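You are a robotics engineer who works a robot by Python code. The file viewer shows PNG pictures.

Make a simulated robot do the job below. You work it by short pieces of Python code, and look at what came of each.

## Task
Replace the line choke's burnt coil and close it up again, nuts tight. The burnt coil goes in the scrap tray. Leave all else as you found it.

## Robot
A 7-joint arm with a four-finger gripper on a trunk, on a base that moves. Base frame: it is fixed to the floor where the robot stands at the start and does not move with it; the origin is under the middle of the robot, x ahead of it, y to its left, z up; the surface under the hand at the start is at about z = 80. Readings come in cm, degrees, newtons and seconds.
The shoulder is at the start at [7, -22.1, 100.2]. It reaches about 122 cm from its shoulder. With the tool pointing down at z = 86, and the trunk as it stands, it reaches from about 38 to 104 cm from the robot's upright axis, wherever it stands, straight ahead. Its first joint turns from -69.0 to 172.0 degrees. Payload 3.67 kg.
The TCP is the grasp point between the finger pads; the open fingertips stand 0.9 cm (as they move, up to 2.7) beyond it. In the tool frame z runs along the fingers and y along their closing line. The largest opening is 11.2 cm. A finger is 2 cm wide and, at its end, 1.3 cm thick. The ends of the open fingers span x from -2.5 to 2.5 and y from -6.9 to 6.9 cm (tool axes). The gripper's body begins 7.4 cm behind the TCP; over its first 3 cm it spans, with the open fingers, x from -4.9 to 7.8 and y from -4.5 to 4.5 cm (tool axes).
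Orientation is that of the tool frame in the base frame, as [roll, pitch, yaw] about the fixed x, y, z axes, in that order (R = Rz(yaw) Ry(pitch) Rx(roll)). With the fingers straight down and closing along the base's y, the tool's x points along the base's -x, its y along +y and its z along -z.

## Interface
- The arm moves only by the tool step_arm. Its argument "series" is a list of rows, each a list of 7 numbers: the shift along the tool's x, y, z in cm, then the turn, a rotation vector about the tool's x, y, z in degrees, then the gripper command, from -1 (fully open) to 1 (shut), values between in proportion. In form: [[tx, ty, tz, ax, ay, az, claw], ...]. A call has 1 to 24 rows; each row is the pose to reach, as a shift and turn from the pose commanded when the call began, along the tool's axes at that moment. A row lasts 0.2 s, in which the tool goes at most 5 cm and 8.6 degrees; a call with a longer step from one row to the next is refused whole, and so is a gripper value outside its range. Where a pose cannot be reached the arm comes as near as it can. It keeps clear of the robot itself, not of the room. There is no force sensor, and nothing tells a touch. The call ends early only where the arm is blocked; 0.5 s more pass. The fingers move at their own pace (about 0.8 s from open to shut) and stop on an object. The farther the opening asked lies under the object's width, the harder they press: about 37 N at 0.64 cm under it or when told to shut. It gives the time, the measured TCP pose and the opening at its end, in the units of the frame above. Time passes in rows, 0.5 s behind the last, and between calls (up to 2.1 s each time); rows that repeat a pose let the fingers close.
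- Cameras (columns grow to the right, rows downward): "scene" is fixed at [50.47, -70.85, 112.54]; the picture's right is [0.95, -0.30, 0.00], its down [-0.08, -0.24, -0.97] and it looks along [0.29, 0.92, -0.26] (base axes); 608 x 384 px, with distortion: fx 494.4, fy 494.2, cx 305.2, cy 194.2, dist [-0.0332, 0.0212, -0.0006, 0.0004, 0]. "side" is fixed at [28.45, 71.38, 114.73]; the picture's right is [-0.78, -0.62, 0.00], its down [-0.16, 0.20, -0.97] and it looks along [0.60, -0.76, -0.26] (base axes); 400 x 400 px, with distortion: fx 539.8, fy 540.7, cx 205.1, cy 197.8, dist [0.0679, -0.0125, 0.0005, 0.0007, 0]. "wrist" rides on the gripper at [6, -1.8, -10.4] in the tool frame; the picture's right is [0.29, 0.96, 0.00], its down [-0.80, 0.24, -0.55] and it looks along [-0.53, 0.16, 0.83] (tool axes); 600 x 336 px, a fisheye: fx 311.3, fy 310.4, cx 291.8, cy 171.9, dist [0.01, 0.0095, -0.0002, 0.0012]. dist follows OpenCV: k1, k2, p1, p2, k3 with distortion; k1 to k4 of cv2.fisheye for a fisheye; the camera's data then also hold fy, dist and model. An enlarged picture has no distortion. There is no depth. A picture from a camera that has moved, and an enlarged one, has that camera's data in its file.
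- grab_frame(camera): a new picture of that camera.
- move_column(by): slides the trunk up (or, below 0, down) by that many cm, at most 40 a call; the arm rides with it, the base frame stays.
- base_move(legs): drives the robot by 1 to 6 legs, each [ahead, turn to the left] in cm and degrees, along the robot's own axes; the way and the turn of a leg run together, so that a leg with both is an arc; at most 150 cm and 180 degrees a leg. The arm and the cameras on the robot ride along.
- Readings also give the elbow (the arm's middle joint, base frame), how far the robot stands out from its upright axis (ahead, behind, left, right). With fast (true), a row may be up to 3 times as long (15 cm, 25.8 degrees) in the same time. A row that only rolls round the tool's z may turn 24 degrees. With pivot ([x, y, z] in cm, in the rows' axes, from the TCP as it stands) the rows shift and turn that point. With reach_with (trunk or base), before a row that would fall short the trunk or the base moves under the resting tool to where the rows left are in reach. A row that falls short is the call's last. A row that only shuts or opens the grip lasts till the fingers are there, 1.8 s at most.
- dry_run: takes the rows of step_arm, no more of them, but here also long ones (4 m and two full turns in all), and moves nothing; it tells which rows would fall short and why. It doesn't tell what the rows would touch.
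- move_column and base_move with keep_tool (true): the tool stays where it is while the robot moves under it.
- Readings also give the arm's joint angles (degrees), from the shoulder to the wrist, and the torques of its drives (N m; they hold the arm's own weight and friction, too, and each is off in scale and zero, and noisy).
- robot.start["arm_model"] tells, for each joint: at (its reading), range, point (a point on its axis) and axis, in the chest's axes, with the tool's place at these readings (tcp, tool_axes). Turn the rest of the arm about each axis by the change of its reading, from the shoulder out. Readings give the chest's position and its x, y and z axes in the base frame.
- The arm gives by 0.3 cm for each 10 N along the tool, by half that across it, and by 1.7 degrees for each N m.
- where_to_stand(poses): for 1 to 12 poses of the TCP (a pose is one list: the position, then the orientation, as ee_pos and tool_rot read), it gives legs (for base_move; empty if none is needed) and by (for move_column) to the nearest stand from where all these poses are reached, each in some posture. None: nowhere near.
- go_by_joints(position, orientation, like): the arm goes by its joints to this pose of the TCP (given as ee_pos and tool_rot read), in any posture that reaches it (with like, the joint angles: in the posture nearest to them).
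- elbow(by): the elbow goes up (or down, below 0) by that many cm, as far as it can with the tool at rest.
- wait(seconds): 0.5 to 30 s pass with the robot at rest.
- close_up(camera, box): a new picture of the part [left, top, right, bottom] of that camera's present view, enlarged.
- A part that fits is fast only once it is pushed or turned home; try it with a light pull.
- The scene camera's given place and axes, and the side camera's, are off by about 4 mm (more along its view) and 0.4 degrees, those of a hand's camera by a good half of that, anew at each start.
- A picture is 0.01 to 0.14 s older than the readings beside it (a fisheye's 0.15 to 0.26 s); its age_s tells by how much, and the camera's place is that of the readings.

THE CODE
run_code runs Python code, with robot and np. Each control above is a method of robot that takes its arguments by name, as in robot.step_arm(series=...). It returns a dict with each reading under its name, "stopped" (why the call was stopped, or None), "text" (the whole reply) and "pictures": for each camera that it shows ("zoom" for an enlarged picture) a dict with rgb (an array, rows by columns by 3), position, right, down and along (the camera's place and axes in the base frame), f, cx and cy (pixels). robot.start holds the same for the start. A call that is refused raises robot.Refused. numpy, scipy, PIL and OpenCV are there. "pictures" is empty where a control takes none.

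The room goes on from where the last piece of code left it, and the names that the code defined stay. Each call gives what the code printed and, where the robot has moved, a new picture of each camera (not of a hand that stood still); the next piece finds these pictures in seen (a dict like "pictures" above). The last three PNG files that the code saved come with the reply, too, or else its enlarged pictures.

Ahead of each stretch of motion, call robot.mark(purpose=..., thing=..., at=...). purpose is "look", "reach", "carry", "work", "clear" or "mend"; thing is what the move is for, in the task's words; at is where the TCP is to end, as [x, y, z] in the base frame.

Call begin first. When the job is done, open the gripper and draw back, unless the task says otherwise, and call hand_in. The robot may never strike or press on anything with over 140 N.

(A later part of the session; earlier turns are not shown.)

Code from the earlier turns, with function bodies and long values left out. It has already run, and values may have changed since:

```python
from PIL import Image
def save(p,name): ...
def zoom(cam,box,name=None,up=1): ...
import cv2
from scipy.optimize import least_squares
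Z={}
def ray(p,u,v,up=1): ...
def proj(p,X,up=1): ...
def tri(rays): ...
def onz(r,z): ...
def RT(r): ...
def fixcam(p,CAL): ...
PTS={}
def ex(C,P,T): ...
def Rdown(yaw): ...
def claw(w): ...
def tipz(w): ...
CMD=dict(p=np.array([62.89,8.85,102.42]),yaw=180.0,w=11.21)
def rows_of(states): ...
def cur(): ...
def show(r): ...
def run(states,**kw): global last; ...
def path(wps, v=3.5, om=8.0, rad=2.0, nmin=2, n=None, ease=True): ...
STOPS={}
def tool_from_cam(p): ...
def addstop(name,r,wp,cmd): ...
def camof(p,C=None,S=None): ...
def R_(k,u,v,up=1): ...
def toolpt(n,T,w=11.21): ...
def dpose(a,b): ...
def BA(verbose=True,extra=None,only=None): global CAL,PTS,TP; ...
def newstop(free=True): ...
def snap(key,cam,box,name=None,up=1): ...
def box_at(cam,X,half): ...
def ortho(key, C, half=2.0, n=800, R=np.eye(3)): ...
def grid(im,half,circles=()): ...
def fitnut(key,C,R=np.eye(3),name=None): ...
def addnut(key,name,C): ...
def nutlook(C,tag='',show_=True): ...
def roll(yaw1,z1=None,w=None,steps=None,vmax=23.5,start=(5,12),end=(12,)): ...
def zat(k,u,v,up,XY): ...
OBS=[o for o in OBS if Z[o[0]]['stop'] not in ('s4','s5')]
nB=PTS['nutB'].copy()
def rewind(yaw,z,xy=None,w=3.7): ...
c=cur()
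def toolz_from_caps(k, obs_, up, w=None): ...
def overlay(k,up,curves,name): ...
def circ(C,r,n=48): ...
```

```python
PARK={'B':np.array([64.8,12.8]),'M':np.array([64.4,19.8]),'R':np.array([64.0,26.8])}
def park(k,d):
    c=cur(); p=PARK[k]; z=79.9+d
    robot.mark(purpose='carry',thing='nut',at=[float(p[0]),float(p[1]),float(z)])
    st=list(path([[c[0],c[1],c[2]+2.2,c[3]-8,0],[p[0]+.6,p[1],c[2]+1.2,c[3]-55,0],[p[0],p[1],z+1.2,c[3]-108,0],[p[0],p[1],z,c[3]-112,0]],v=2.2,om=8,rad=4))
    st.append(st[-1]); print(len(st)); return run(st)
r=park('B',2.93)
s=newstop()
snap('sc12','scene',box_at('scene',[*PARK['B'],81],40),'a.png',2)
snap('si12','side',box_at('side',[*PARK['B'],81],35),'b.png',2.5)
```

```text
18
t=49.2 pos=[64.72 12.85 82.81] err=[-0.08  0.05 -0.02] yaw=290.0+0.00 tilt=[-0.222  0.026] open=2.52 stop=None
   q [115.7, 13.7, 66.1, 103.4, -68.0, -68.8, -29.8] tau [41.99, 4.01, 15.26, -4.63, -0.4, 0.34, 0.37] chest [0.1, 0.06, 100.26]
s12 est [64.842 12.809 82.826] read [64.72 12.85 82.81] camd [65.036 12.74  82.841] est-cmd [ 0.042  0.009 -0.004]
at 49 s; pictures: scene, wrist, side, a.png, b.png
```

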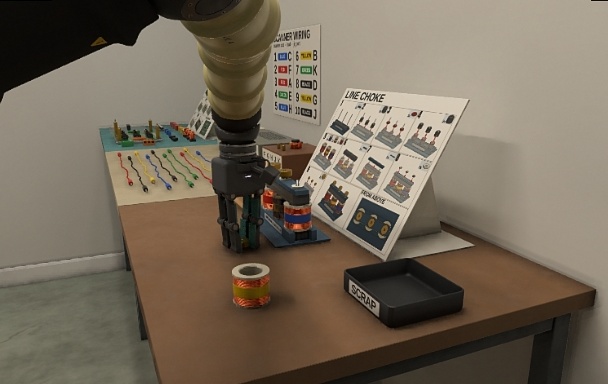

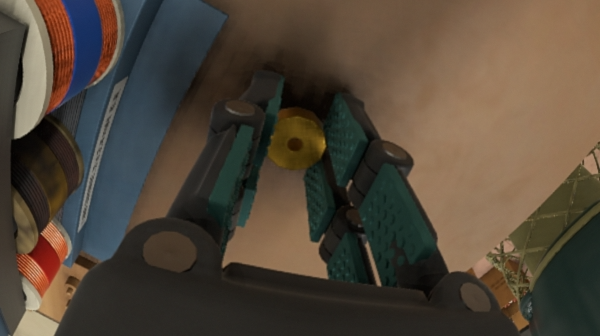

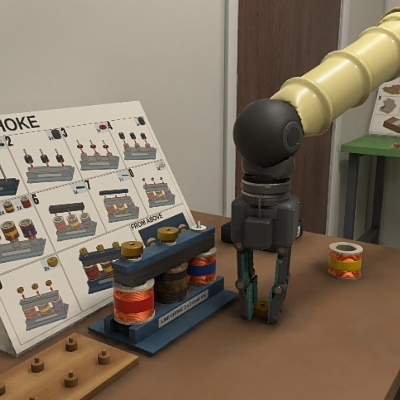

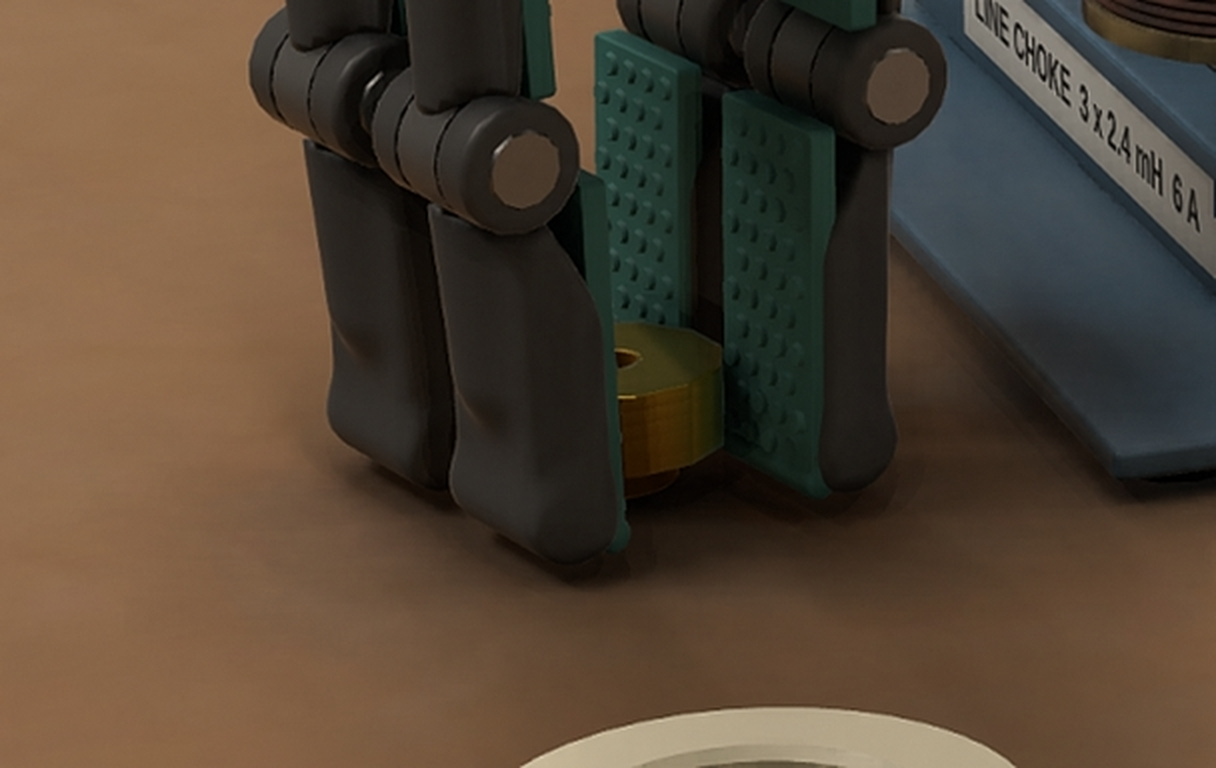

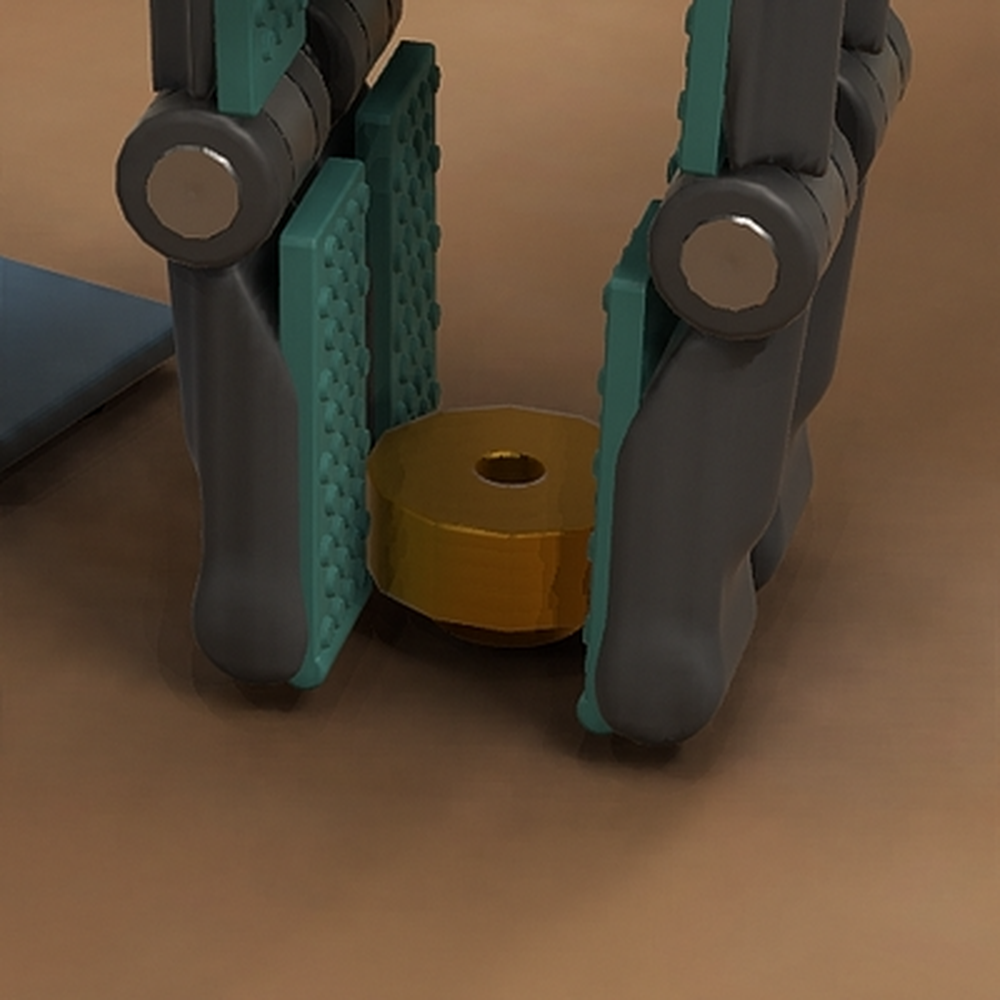

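```python
OBS+=[('sc12','T:cap+',526,169,2,2),('sc12','T:cap-',898,85,2,2),('si12','T:cap-4',193,192,2.5,2),('si12','T:cap+4',730,262,2.5,2)]
def runlong(st,**kw):
    st=list(st); n=int(np.ceil(len(st)/24))
    i=0
    while i<len(st):
        r=run(st[i:i+24],**kw); i+=24
        if r['stopped']: break
    return r
def to_nut(N,what,yaw=48):
    c=cur()
    robot.mark(purpose='reach',thing=what,at=[float(N[0]),float(N[1]),93.5])
    st=[[*c[:4],3.9]]; CMD['w']=3.9
    y1=max(yaw+30,c[3]-168)
    st+=list(path([[c[0],c[1],c[2]+3.5,c[3]-8,3.9],[c[0]+1.5,(c[1]+N[1])/2,97.3,c[3]-90,3.9],[N[0],N[1],96.5,y1,3.9]],v=2.0,om=8.3,rad=4,n=23))
    r=run(st)
    st=list(path([[N[0],N[1],93.55,yaw,3.9]],v=2.0,om=8.3)); st.append(st[-1])
    return run(st)
nM=PTS['nutM'].copy()
c=cur(); test=path([[c[0],c[1],c[2]+3.5,c[3]-8,3.9],[c[0]+1.5,(c[1]+nM[1])/2,97.3,c[3]-90,3.9],[nM[0],nM[1],96.5,c[3]-168,3.9]],v=2.0,om=8.3,rad=4,n=23)
print(test[:,:4], np.abs(np.diff(test[:,3])).max())
```

```text
[[ 64.8    12.8    83.522 288.419]
 [ 64.805  12.812  85.004 284.847]
 [ 64.904  13.064  86.78  277.034]
 [ 65.042  13.416  88.076 268.831]
 [ 65.191  13.795  89.189 260.629]
 [ 65.341  14.177  90.286 252.426]
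 [ 65.491  14.559  91.384 244.223]
 [ 65.641  14.941  92.481 236.02 ]
 [ 65.791  15.323  93.579 227.817]
 [ 65.941  15.705  94.676 219.614]
 [ 66.133  16.088  95.711 211.411]
 [ 66.504  16.475  96.477 203.208]
 [ 67.068  16.867  96.954 195.006]
 [ 67.828  17.264  97.137 186.803]
 [ 68.748  17.666  97.081 178.6  ]
 [ 69.687  18.067  96.996 170.397]
 [ 70.625  18.469  96.912 162.194]
 [ 71.564  18.87   96.828 153.991]
 [ 72.502  19.272  96.744 145.788]
 [ 73.441  19.673  96.66  137.585]
 [ 74.379  20.075  96.576 129.383]
 [ 74.989  20.336  96.521 124.051]
 [ 75.224  20.436  96.5   122.   ]] 8.20287394855734
at 49 s; pictures: none, as the robot has not moved
```

```python
r=to_nut(nM,'middle nut')
c1,c2,ph=nutlook(nM)
snap('sc13','scene',box_at('scene',nM+[0,-2,0],45),'b.png',2)
snap('si13','side',box_at('side',[*PARK['B'],81],25),'c.png',2)
```

```text
t=54.9 pos=[75.35 20.5  96.51] err=[0.126 0.064 0.01 ] yaw=122.0+0.00 tilt=[-0.138  0.032] open=3.89 stop=None
   q [135.1, -6.9, 44.8, 77.5, -28.3, -66.8, 108.4] tau [41.24, 13.67, 7.02, -12.64, -0.38, 0.38, 0.44] chest [0.03, 0.02, 100.14]
t=57.6 pos=[75.26 20.45 93.66] err=[0.036 0.014 0.11 ] yaw=48.0-0.10 tilt=[-0.081  0.208] open=3.89 stop=None
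   q [140.1, -15.0, 32.2, 78.8, -11.4, -60.4, 171.7] tau [38.48, 17.01, 2.21, -14.25, -0.17, 0.09, 0.51] chest [0.04, 0.02, 100.17]
s13 est [75.255 20.452 93.625] read [75.26 20.45 93.66] camd [75.257 20.45  93.574] est-cmd [0.031 0.016 0.075]
  nut at given z: [75.292 20.329 92.08 ] tool [-0.069  0.114  1.545] | by size: [75.298 20.343 92.107] tool [-0.055  0.11   1.518] phase 3.5 q 0.97
at 58 s; pictures: scene, wrist, side, a.png, b.png, c.png
```

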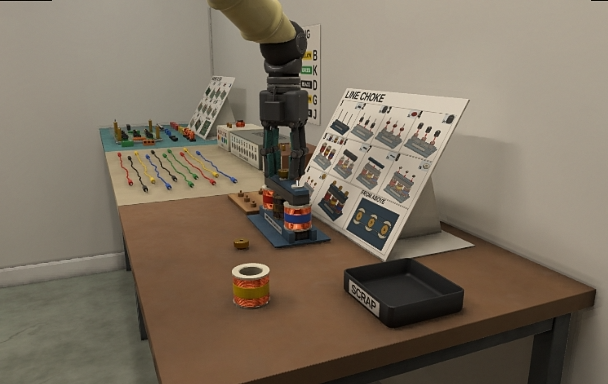

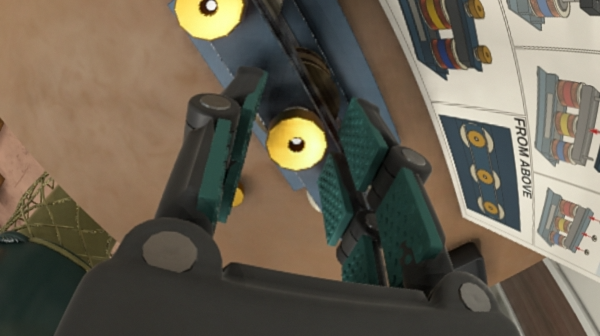

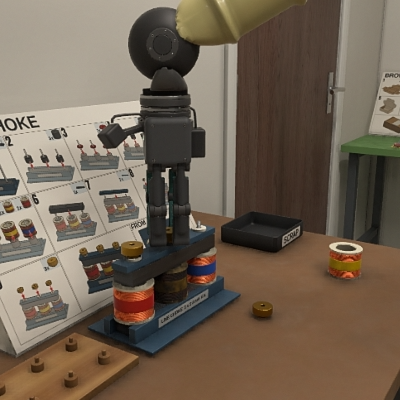

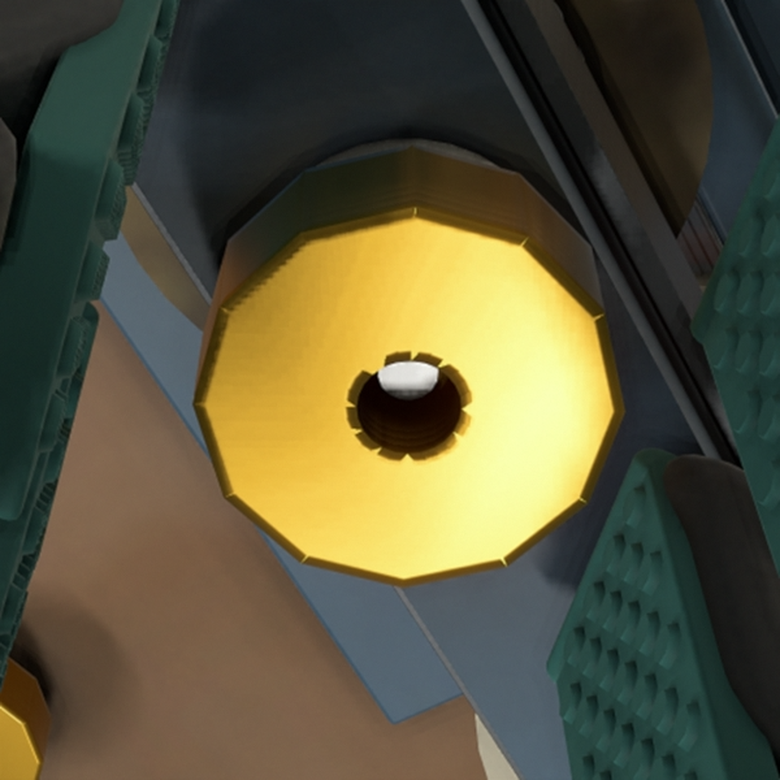

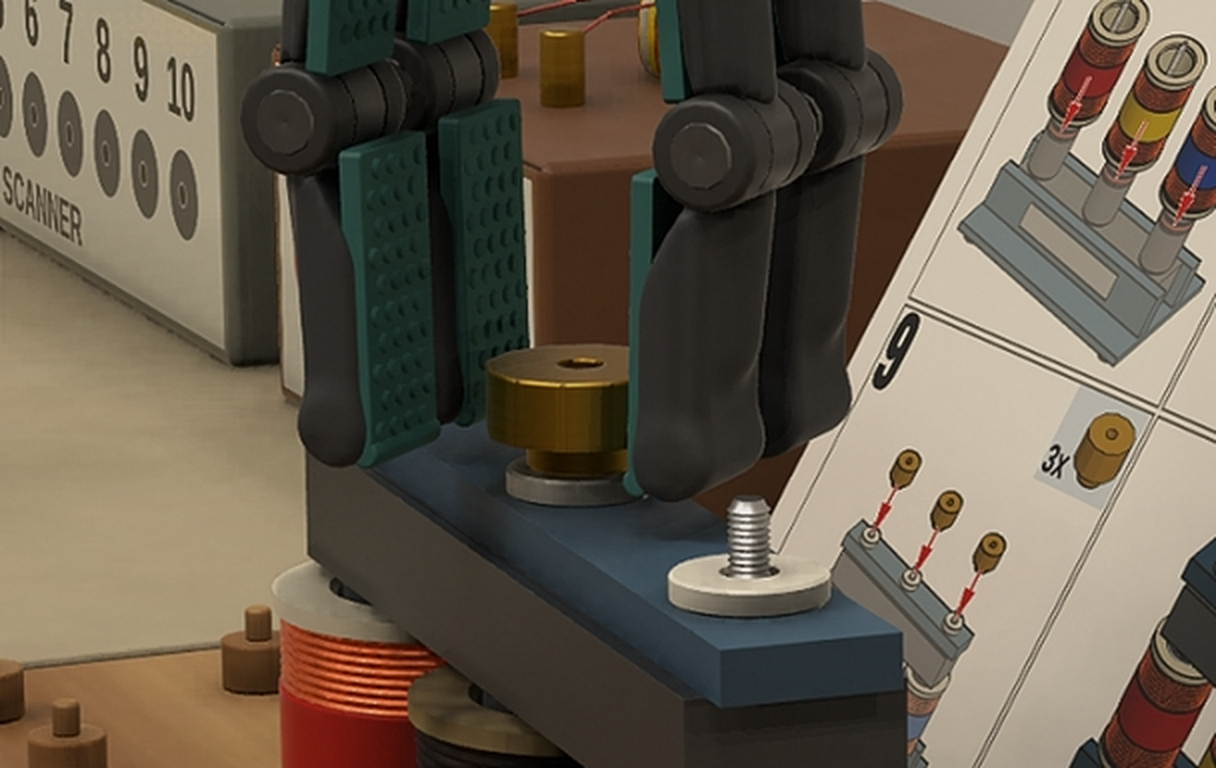

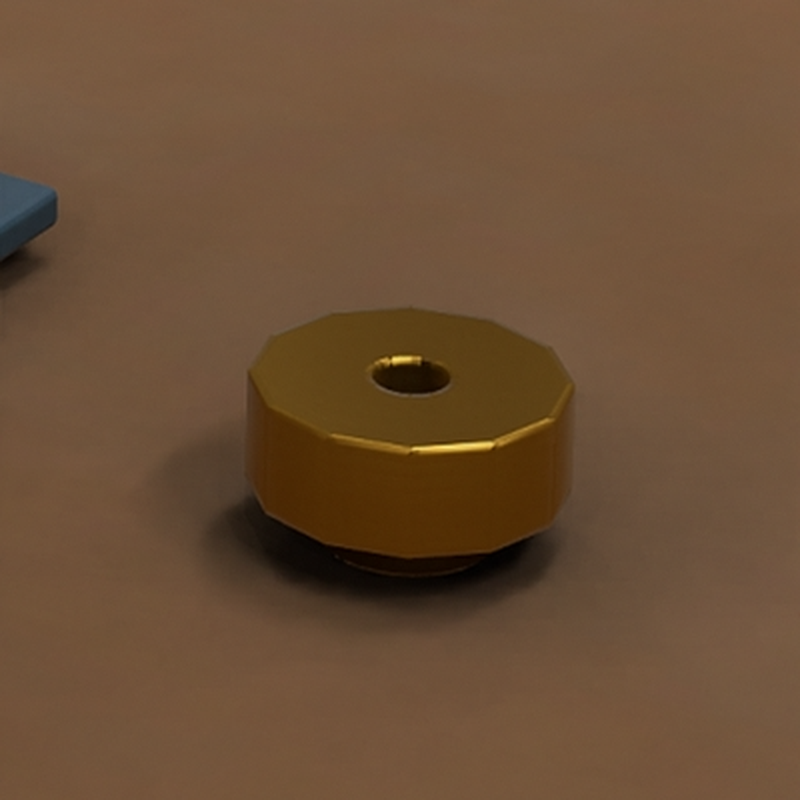

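```python
addnut('ws13','nutM',nM); OBS+=[('sc13','T:cap-4',283,118,2,2),('sc13','T:cap+4',700,156,2,2),('sc13','nutM',581,362,2,1.5)]
robot.mark(purpose='work',thing='middle nut',at=[75.24,20.4,93.65])
g=[75.24,20.39,93.52,48]
r=run([[*g,3.3],[*g,0]])
c1,c2,ph=nutlook(nM)
st=roll(426,z1=93.66,start=(3,7,14),end=(12,4))
d=robot.dry_run(series=rows_of(st)); print(d['text'])
```

```text
t=58.6 pos=[75.25 20.28 93.59] err=[ 0.01 -0.11  0.07] yaw=48.0-0.20 tilt=[-0.222  0.202] open=2.49 stop=None
   q [139.9, -15.0, 32.1, 78.7, -11.4, -60.6, 171.6] tau [37.89, 17.34, 1.09, -15.41, -0.27, 1.16, 0.7] chest [0.02, 0.02, 100.17]
s14 est [75.248 20.351 93.526] read [75.25 20.28 93.59] camd [75.259 20.45  93.431] est-cmd [ 0.008 -0.039  0.006]
  nut at given z: [75.22 20.31 92.08] tool [-0.05   0.013  1.446] | by size: [75.231 20.334 92.129] tool [-0.024  0.004  1.397] phase 3.3 q 0.78
every row is in reach
at 59 s; pictures: scene, wrist, side, a.png
```

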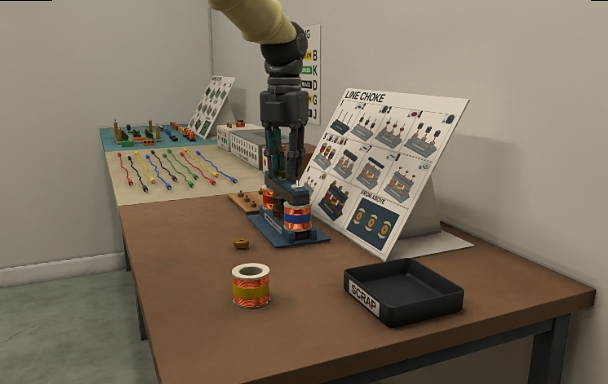

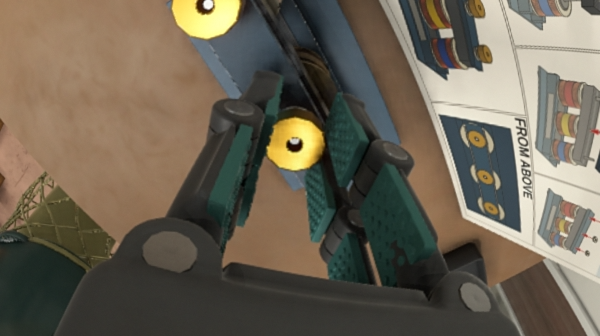

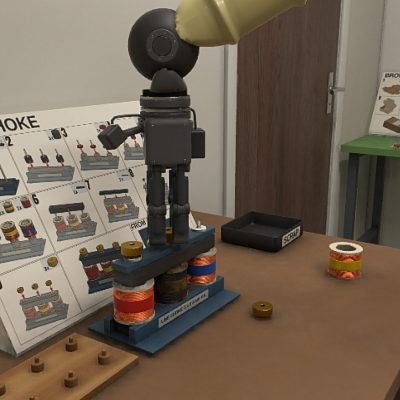

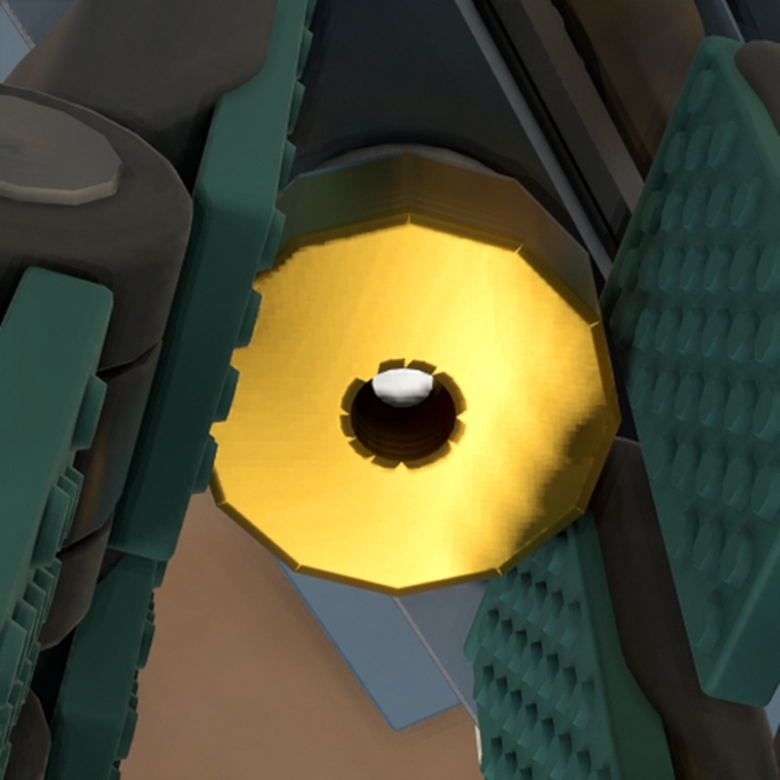

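```python
r=run(st)
if not r['stopped']:
    r=rewind(54,93.62)
    s=newstop(False)
    snap('sc15','scene',box_at('scene',nM+[0,-2,0],45),'b.png',2)
```

```text
t=63.1 pos=[75.28 20.34 93.6 ] err=[ 0.04 -0.05 -0.06] yaw=426.0-0.00 tilt=[ 0.142 -0.173] open=2.47 stop=None
   q [99.6, 6.2, 94.7, 78.9, -81.8, -97.5, -172.5] tau [49.74, 5.04, 18.56, -2.2, -1.28, 0.13, 0.46] chest [-0.03, 0.06, 100.09]
t=68.0 pos=[75.3  20.35 93.6 ] err=[ 0.06 -0.04 -0.02] yaw=54.0+0.10 tilt=[-0.022  0.14 ] open=2.52 stop=None
   q [136.6, -10.2, 39.0, 78.9, -22.0, -62.1, 172.4] tau [39.41, 15.95, 4.75, -14.18, -0.74, 0.6, 0.39] chest [0.04, -0.06, 100.25]
s15 est [75.276 20.393 93.578] read [75.3  20.35 93.6 ] camd [75.254 20.454 93.544] est-cmd [ 0.036  0.003 -0.042]
at 68 s; pictures: scene, wrist, side, b.png
```

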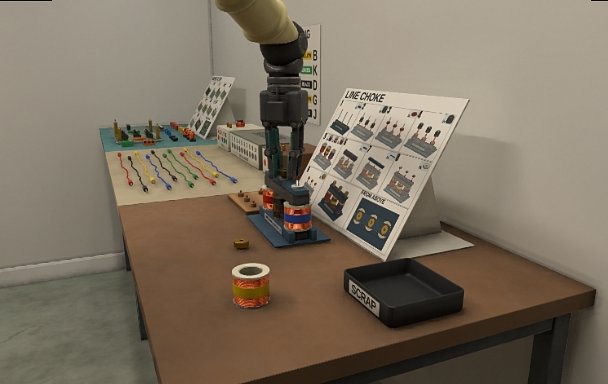

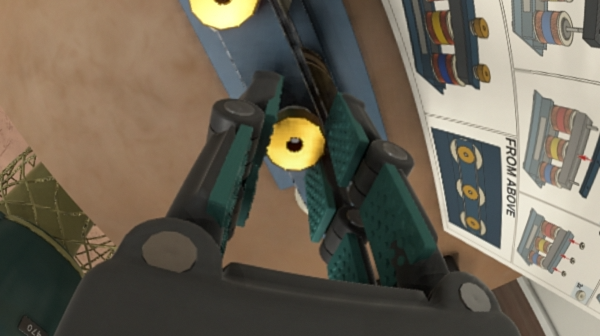

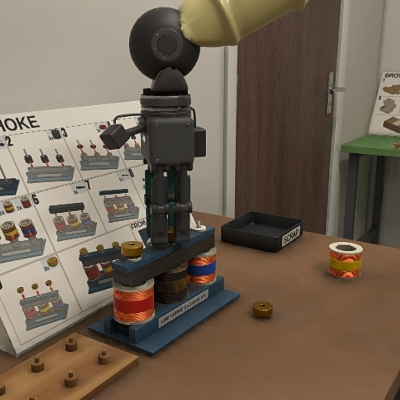

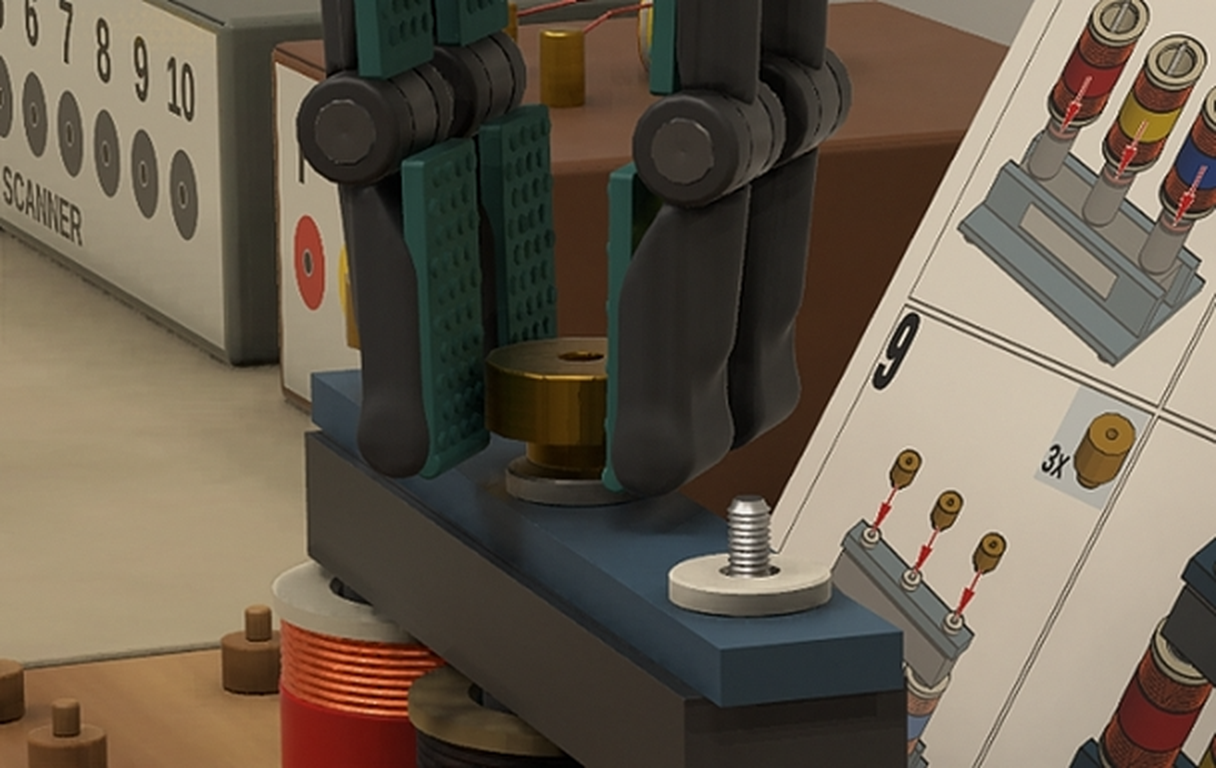

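```python
def ok(r):
    assert not r['stopped'], r['stopped']
    return r
ok(run(roll(420,z1=93.76,start=(10,),end=(12,4))))
ok(rewind(60,93.72))
ok(run(roll(420,z1=93.86,start=(10,),end=(12,4))))
ok(rewind(60,93.82))
s=newstop(False)
snap('sc16','scene',box_at('scene',nM+[0,-2,0],45),'b.png',2)
```

```text
t=72.2 pos=[75.28 20.33 93.68] err=[ 0.04 -0.06 -0.08] yaw=420.0+0.10 tilt=[-0.223  0.013] open=2.52 stop=None
   q [104.5, 6.4, 87.7, 78.8, -75.5, -92.1, -167.7] tau [51.13, 5.7, 19.17, -5.31, -1.41, 0.76, 0.55] chest [0.03, -0.06, 100.27]
t=77.3 pos=[75.28 20.35 93.69] err=[ 0.04 -0.04 -0.03] yaw=60.0-0.00 tilt=[0.05  0.087] open=2.52 stop=None
   q [135.7, -9.0, 40.9, 78.8, -24.7, -62.9, 168.3] tau [39.49, 13.83, 5.96, -12.4, 0.04, 0.13, 0.54] chest [0.01, -0.17, 100.16]
t=81.3 pos=[75.27 20.38 93.89] err=[ 0.03 -0.01  0.03] yaw=420.0+0.20 tilt=[-0.124  0.186] open=2.52 stop=None
   q [104.5, 6.4, 87.9, 78.8, -75.6, -92.2, -167.7] tau [47.62, 4.45, 16.85, -2.47, -0.64, 0.04, 0.56] chest [0.04, 0.02, 100.15]
t=86.2 pos=[75.27 20.51 93.93] err=[0.03 0.12 0.11] yaw=60.0-0.10 tilt=[-0.123  0.187] open=2.52 stop=None
   q [135.8, -9.2, 40.6, 78.8, -24.2, -62.9, 168.0] tau [40.42, 13.77, 5.11, -12.73, -0.63, 0.27, 0.64] chest [0.04, 0.02, 100.16]
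s16 est [75.319 20.503 93.886] read [75.27 20.51 93.93] camd [75.409 20.495 93.816] est-cmd [0.079 0.113 0.066]
at 86 s; pictures: scene, wrist, side, b.png
```

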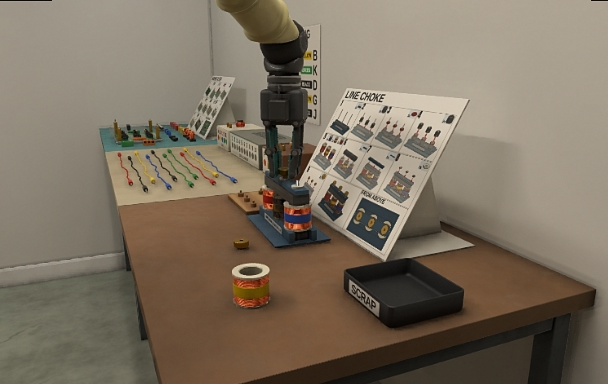

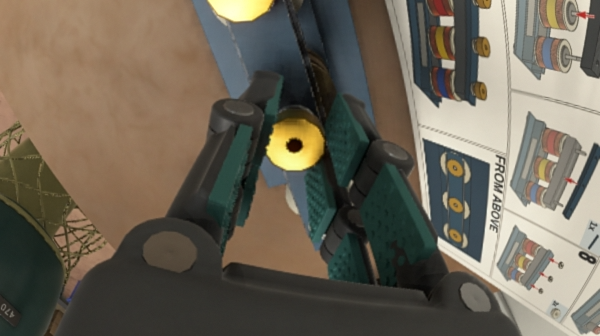

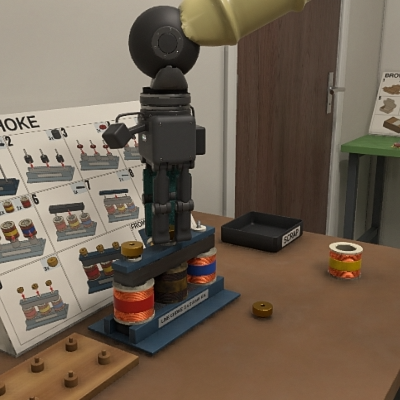

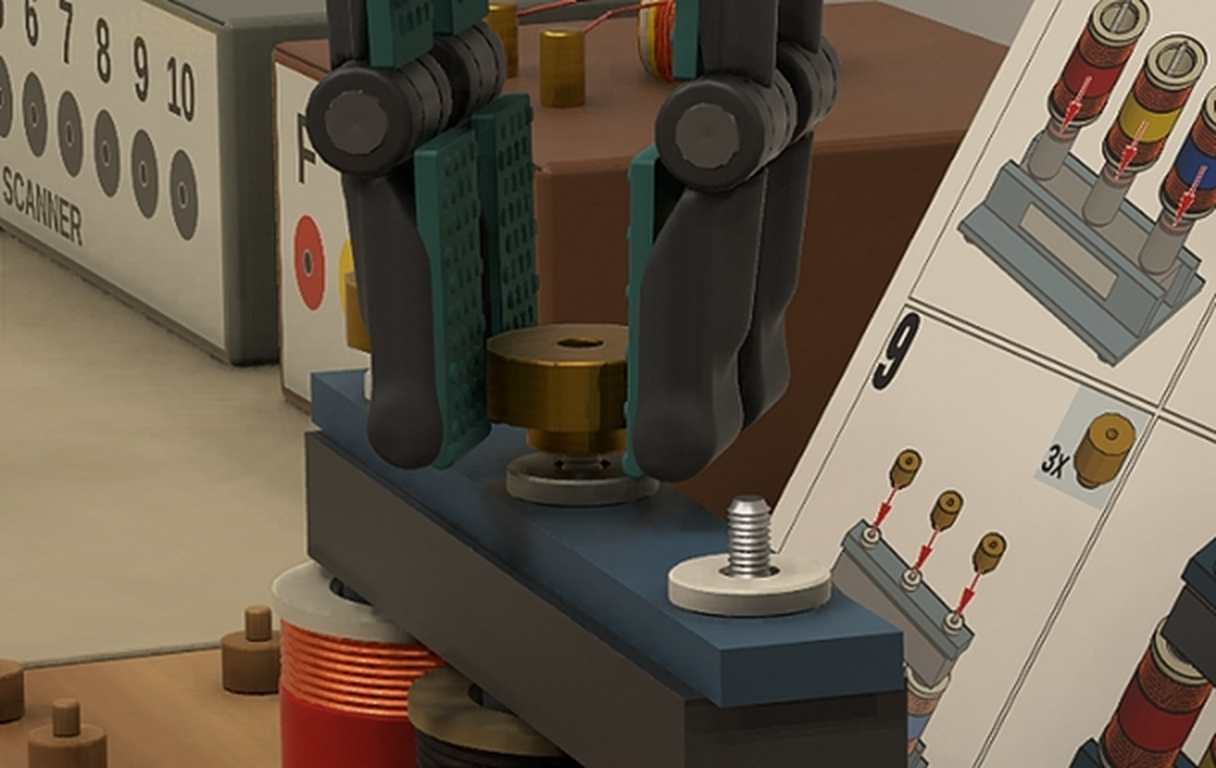

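```python
ok(run(roll(422,z1=94.25,start=(10,),end=(12,4))))
s=newstop(False)
snap('sc17','scene',box_at('scene',nM+[0,-2,0],45),'b.png',2)
```

```text
t=90.2 pos=[75.25 20.38 94.44] err=[ 0.01 -0.01  0.19] yaw=422.0+0.00 tilt=[0.011 0.447] open=2.52 stop=None
   q [104.7, 6.4, 88.2, 78.6, -75.6, -92.4, -169.7] tau [44.63, 2.59, 15.3, -2.06, -0.51, -0.05, 0.69] chest [0.02, 0.01, 100.2]
s17 est [75.31  20.392 94.379] read [75.25 20.38 94.44] camd [75.394 20.401 94.293] est-cmd [0.07  0.002 0.129]
at 90 s; pictures: scene, wrist, side, b.png
```

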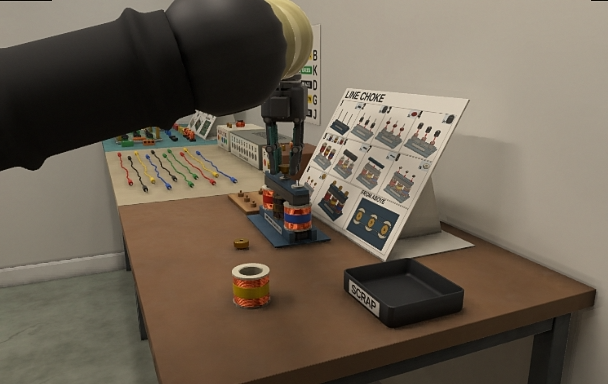

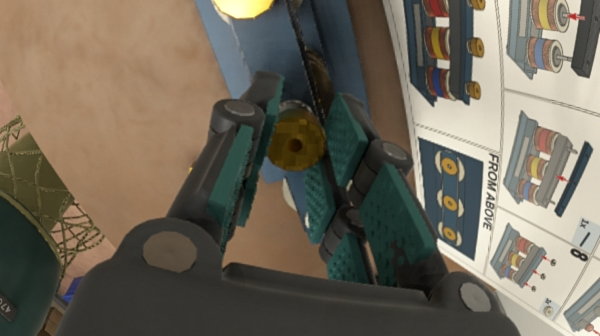

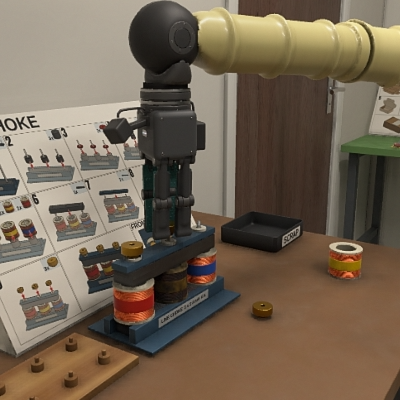

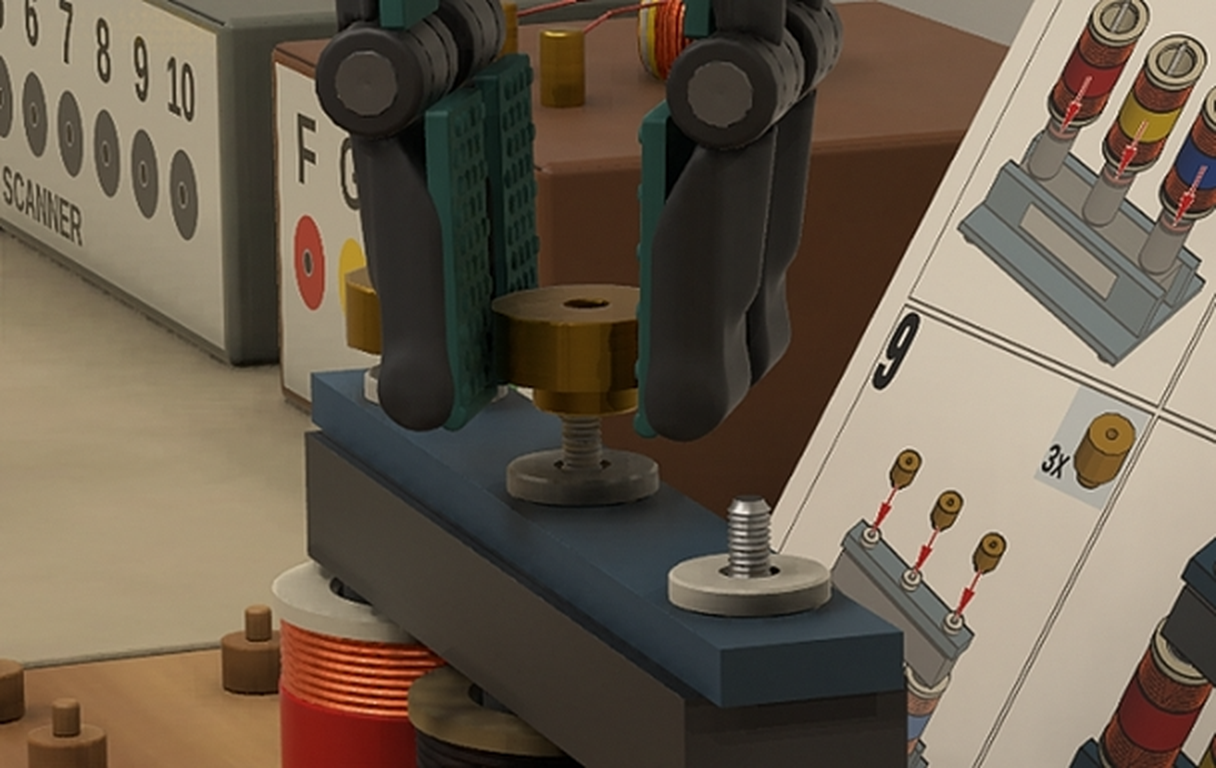

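```python
tz=toolz_from_caps('sc17',[('T:cap-4',364,81),('T:cap+4',720,91)],2); nz=zat('sc17',586,303,2,nM); print(tz,nz,last['elbow'])
d=tz[0][2]-nz[0]+1.5; print(d)
print('parked B top',zat('si13',411,376,2,PARK['B']))
r=park('M',d); print(r['elbow'])
s=newstop()
snap('sc18','scene',box_at('scene',[*PARK['M'],82],45),'a.png',2)
snap('si18','side',box_at('side',[*PARK['M'],82],40),'b.png',2.5)
```

```text
(array([75.315, 20.39 , 94.399]), array([-3.178, -0.545,  3.148,  0.585])) (np.float64(92.96462359994163), np.float64(-0.1042766698529431)) [57.48, -24.32, 113.37]
2.933954595862005
parked B top (np.float64(81.34773672684014), np.float64(-0.03752034430522446))
18
t=93.9 pos=[64.4  19.83 82.84] err=[0.    0.03  0.006] yaw=310.0+0.10 tilt=[-0.153 -0.129] open=2.52 stop=None
   q [108.8, 8.4, 74.3, 97.6, -72.5, -75.5, -45.8] tau [42.03, 3.69, 17.94, -2.72, -0.47, 0.23, 0.5] chest [0.05, 0.06, 100.43]
[56.51, -26.39, 115.98]
s18 est [64.445 19.816 82.873] read [64.4  19.83 82.84] camd [64.514 19.784 82.917] est-cmd [0.045 0.016 0.039]
at 94 s; pictures: scene, wrist, side, a.png, b.png
```

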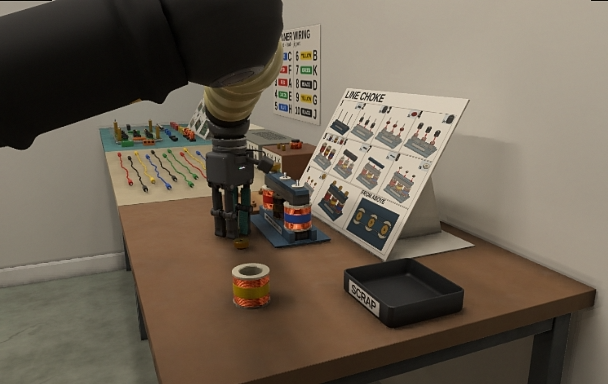

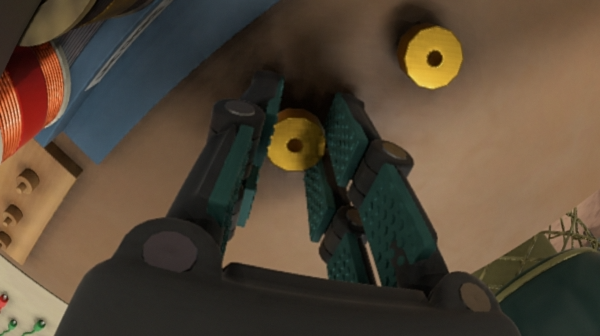

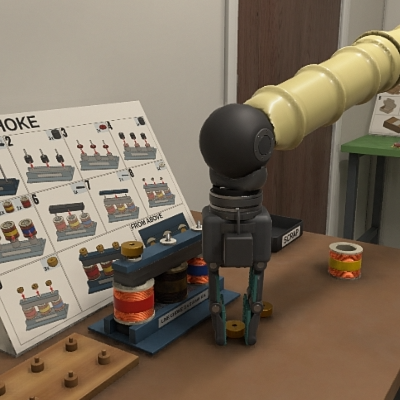

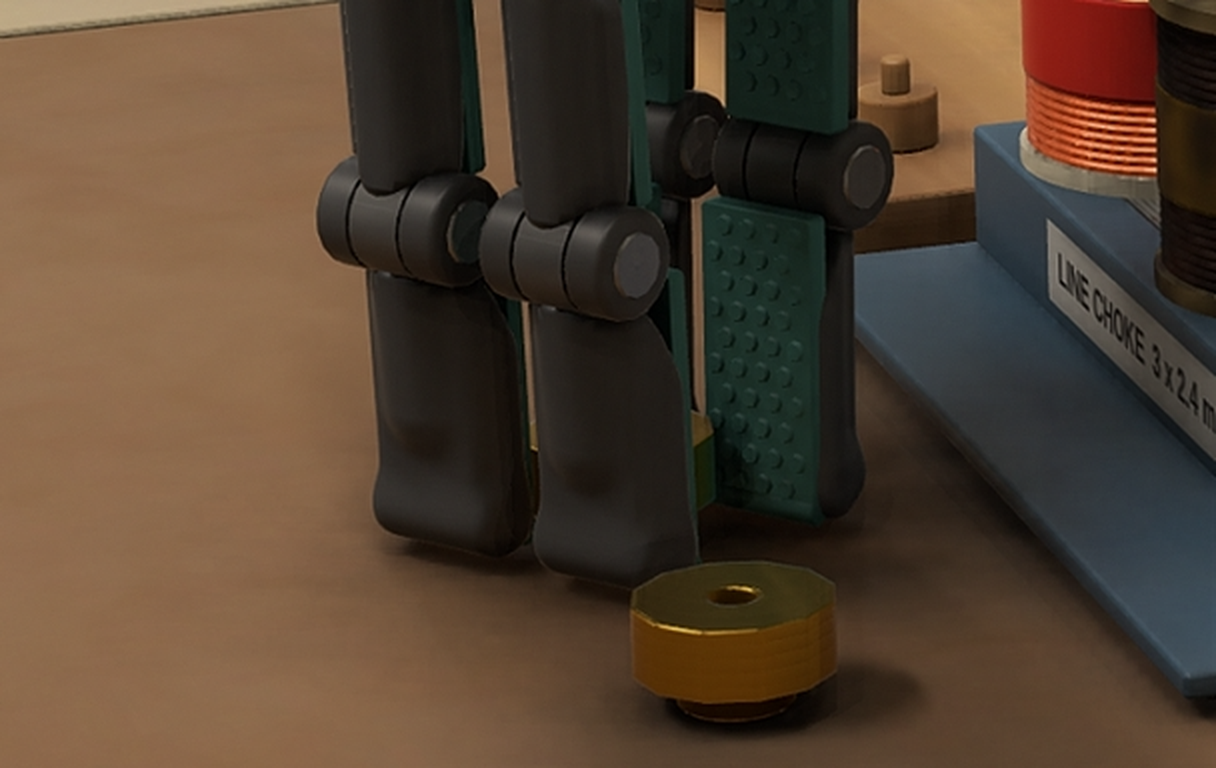

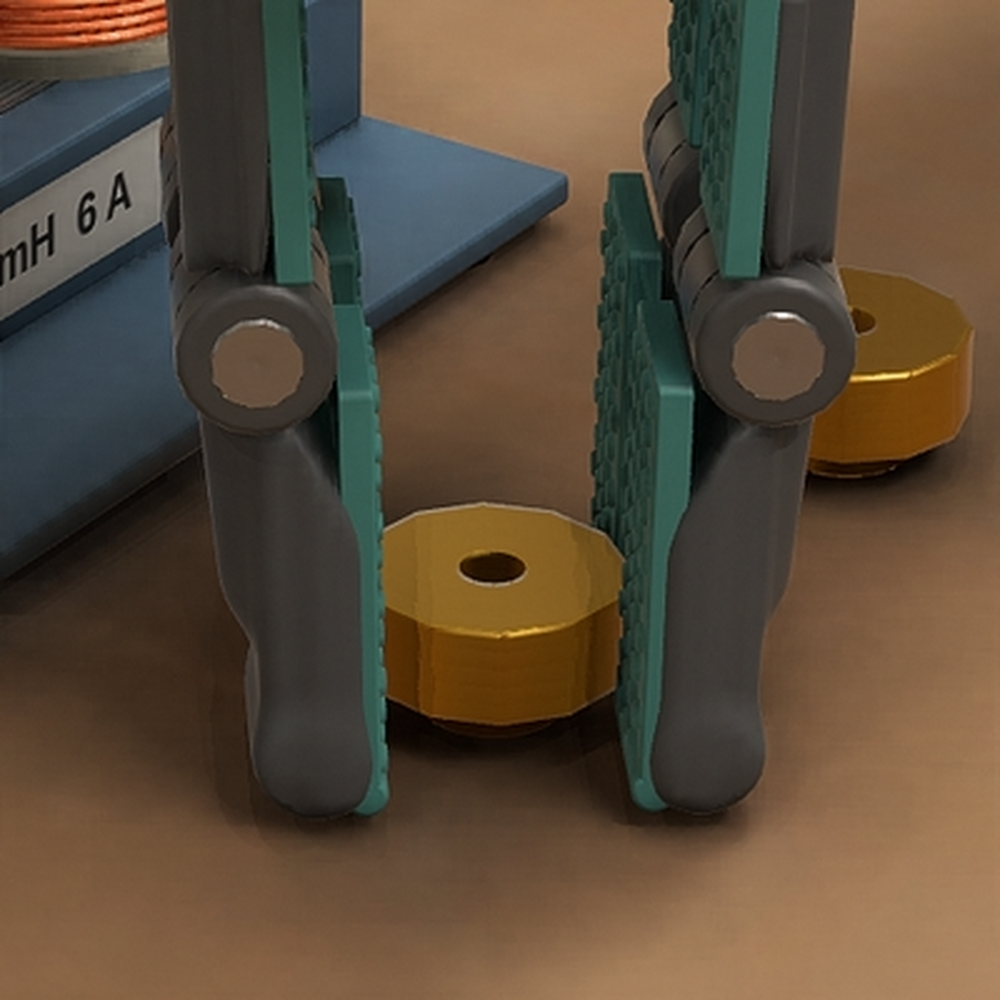

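```python
OBS+=[('sc18','T:cap+',636,266,2,2),('sc18','T:cap-',865,174,2,2),('si18','T:cap-4',257,364,2.5,2),('si18','T:cap+4',778,358,2.5,2),('sc18','pB',734,595,2,1.5),('si13','pB',411,376,2,2)]
snap('wr18','wrist',[380,10,480,110],None)
print(fitnut('wr18',[*PARK['B'],81.35]))
addnut('wr18','pB',[*PARK['B'],81.35])
nR=PTS['nutR'].copy()
r=to_nut(nR+[.015,-.03,0],'nut over the red coil',yaw=60)
c1,c2,ph=nutlook(nR)
snap('sc19','scene',box_at('scene',nM+[0,0,1],45),'b.png',2)
snap('si19','side',box_at('side',nR+[0,0,2],45),'c.png',2.5)
```

```text
(array([64.719, 12.663, 81.35 ]), np.float64(1.3490672730383515), np.float64(2.5139237808076893), 1.0)
t=99.4 pos=[74.95 27.44 96.51] err=[0.123 0.025 0.01 ] yaw=142.0+0.10 tilt=[ 0.096 -0.202] open=3.9 stop=None
   q [127.1, -8.4, 56.5, 70.1, -40.1, -73.8, 97.3] tau [41.15, 13.8, 10.1, -10.36, -0.21, 0.37, 0.49] chest [-0.07, 0.09, 100.23]
t=102.6 pos=[74.89 27.37 93.55] err=[ 0.063 -0.045  0.   ] yaw=60.0+0.00 tilt=[-0.05  -0.087] open=3.9 stop=None
   q [134.6, -16.1, 40.5, 71.4, -20.3, -65.3, 168.4] tau [40.29, 17.24, 4.55, -13.38, -0.28, 0.16, 0.56] chest [-0.04, -0.03, 100.17]
s19 est [74.898 27.427 93.569] read [74.89 27.37 93.55] camd [74.918 27.517 93.593] est-cmd [0.071 0.012 0.019]
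  nut at given z: [74.789 27.363 92.08 ] tool [-0.108 -0.063  1.489] | by size: [74.795 27.389 92.127] tool [-0.083 -0.07   1.442] phase 3.5 q 0.93
at 103 s; pictures: scene, wrist, side, a.png, b.png, c.png
```

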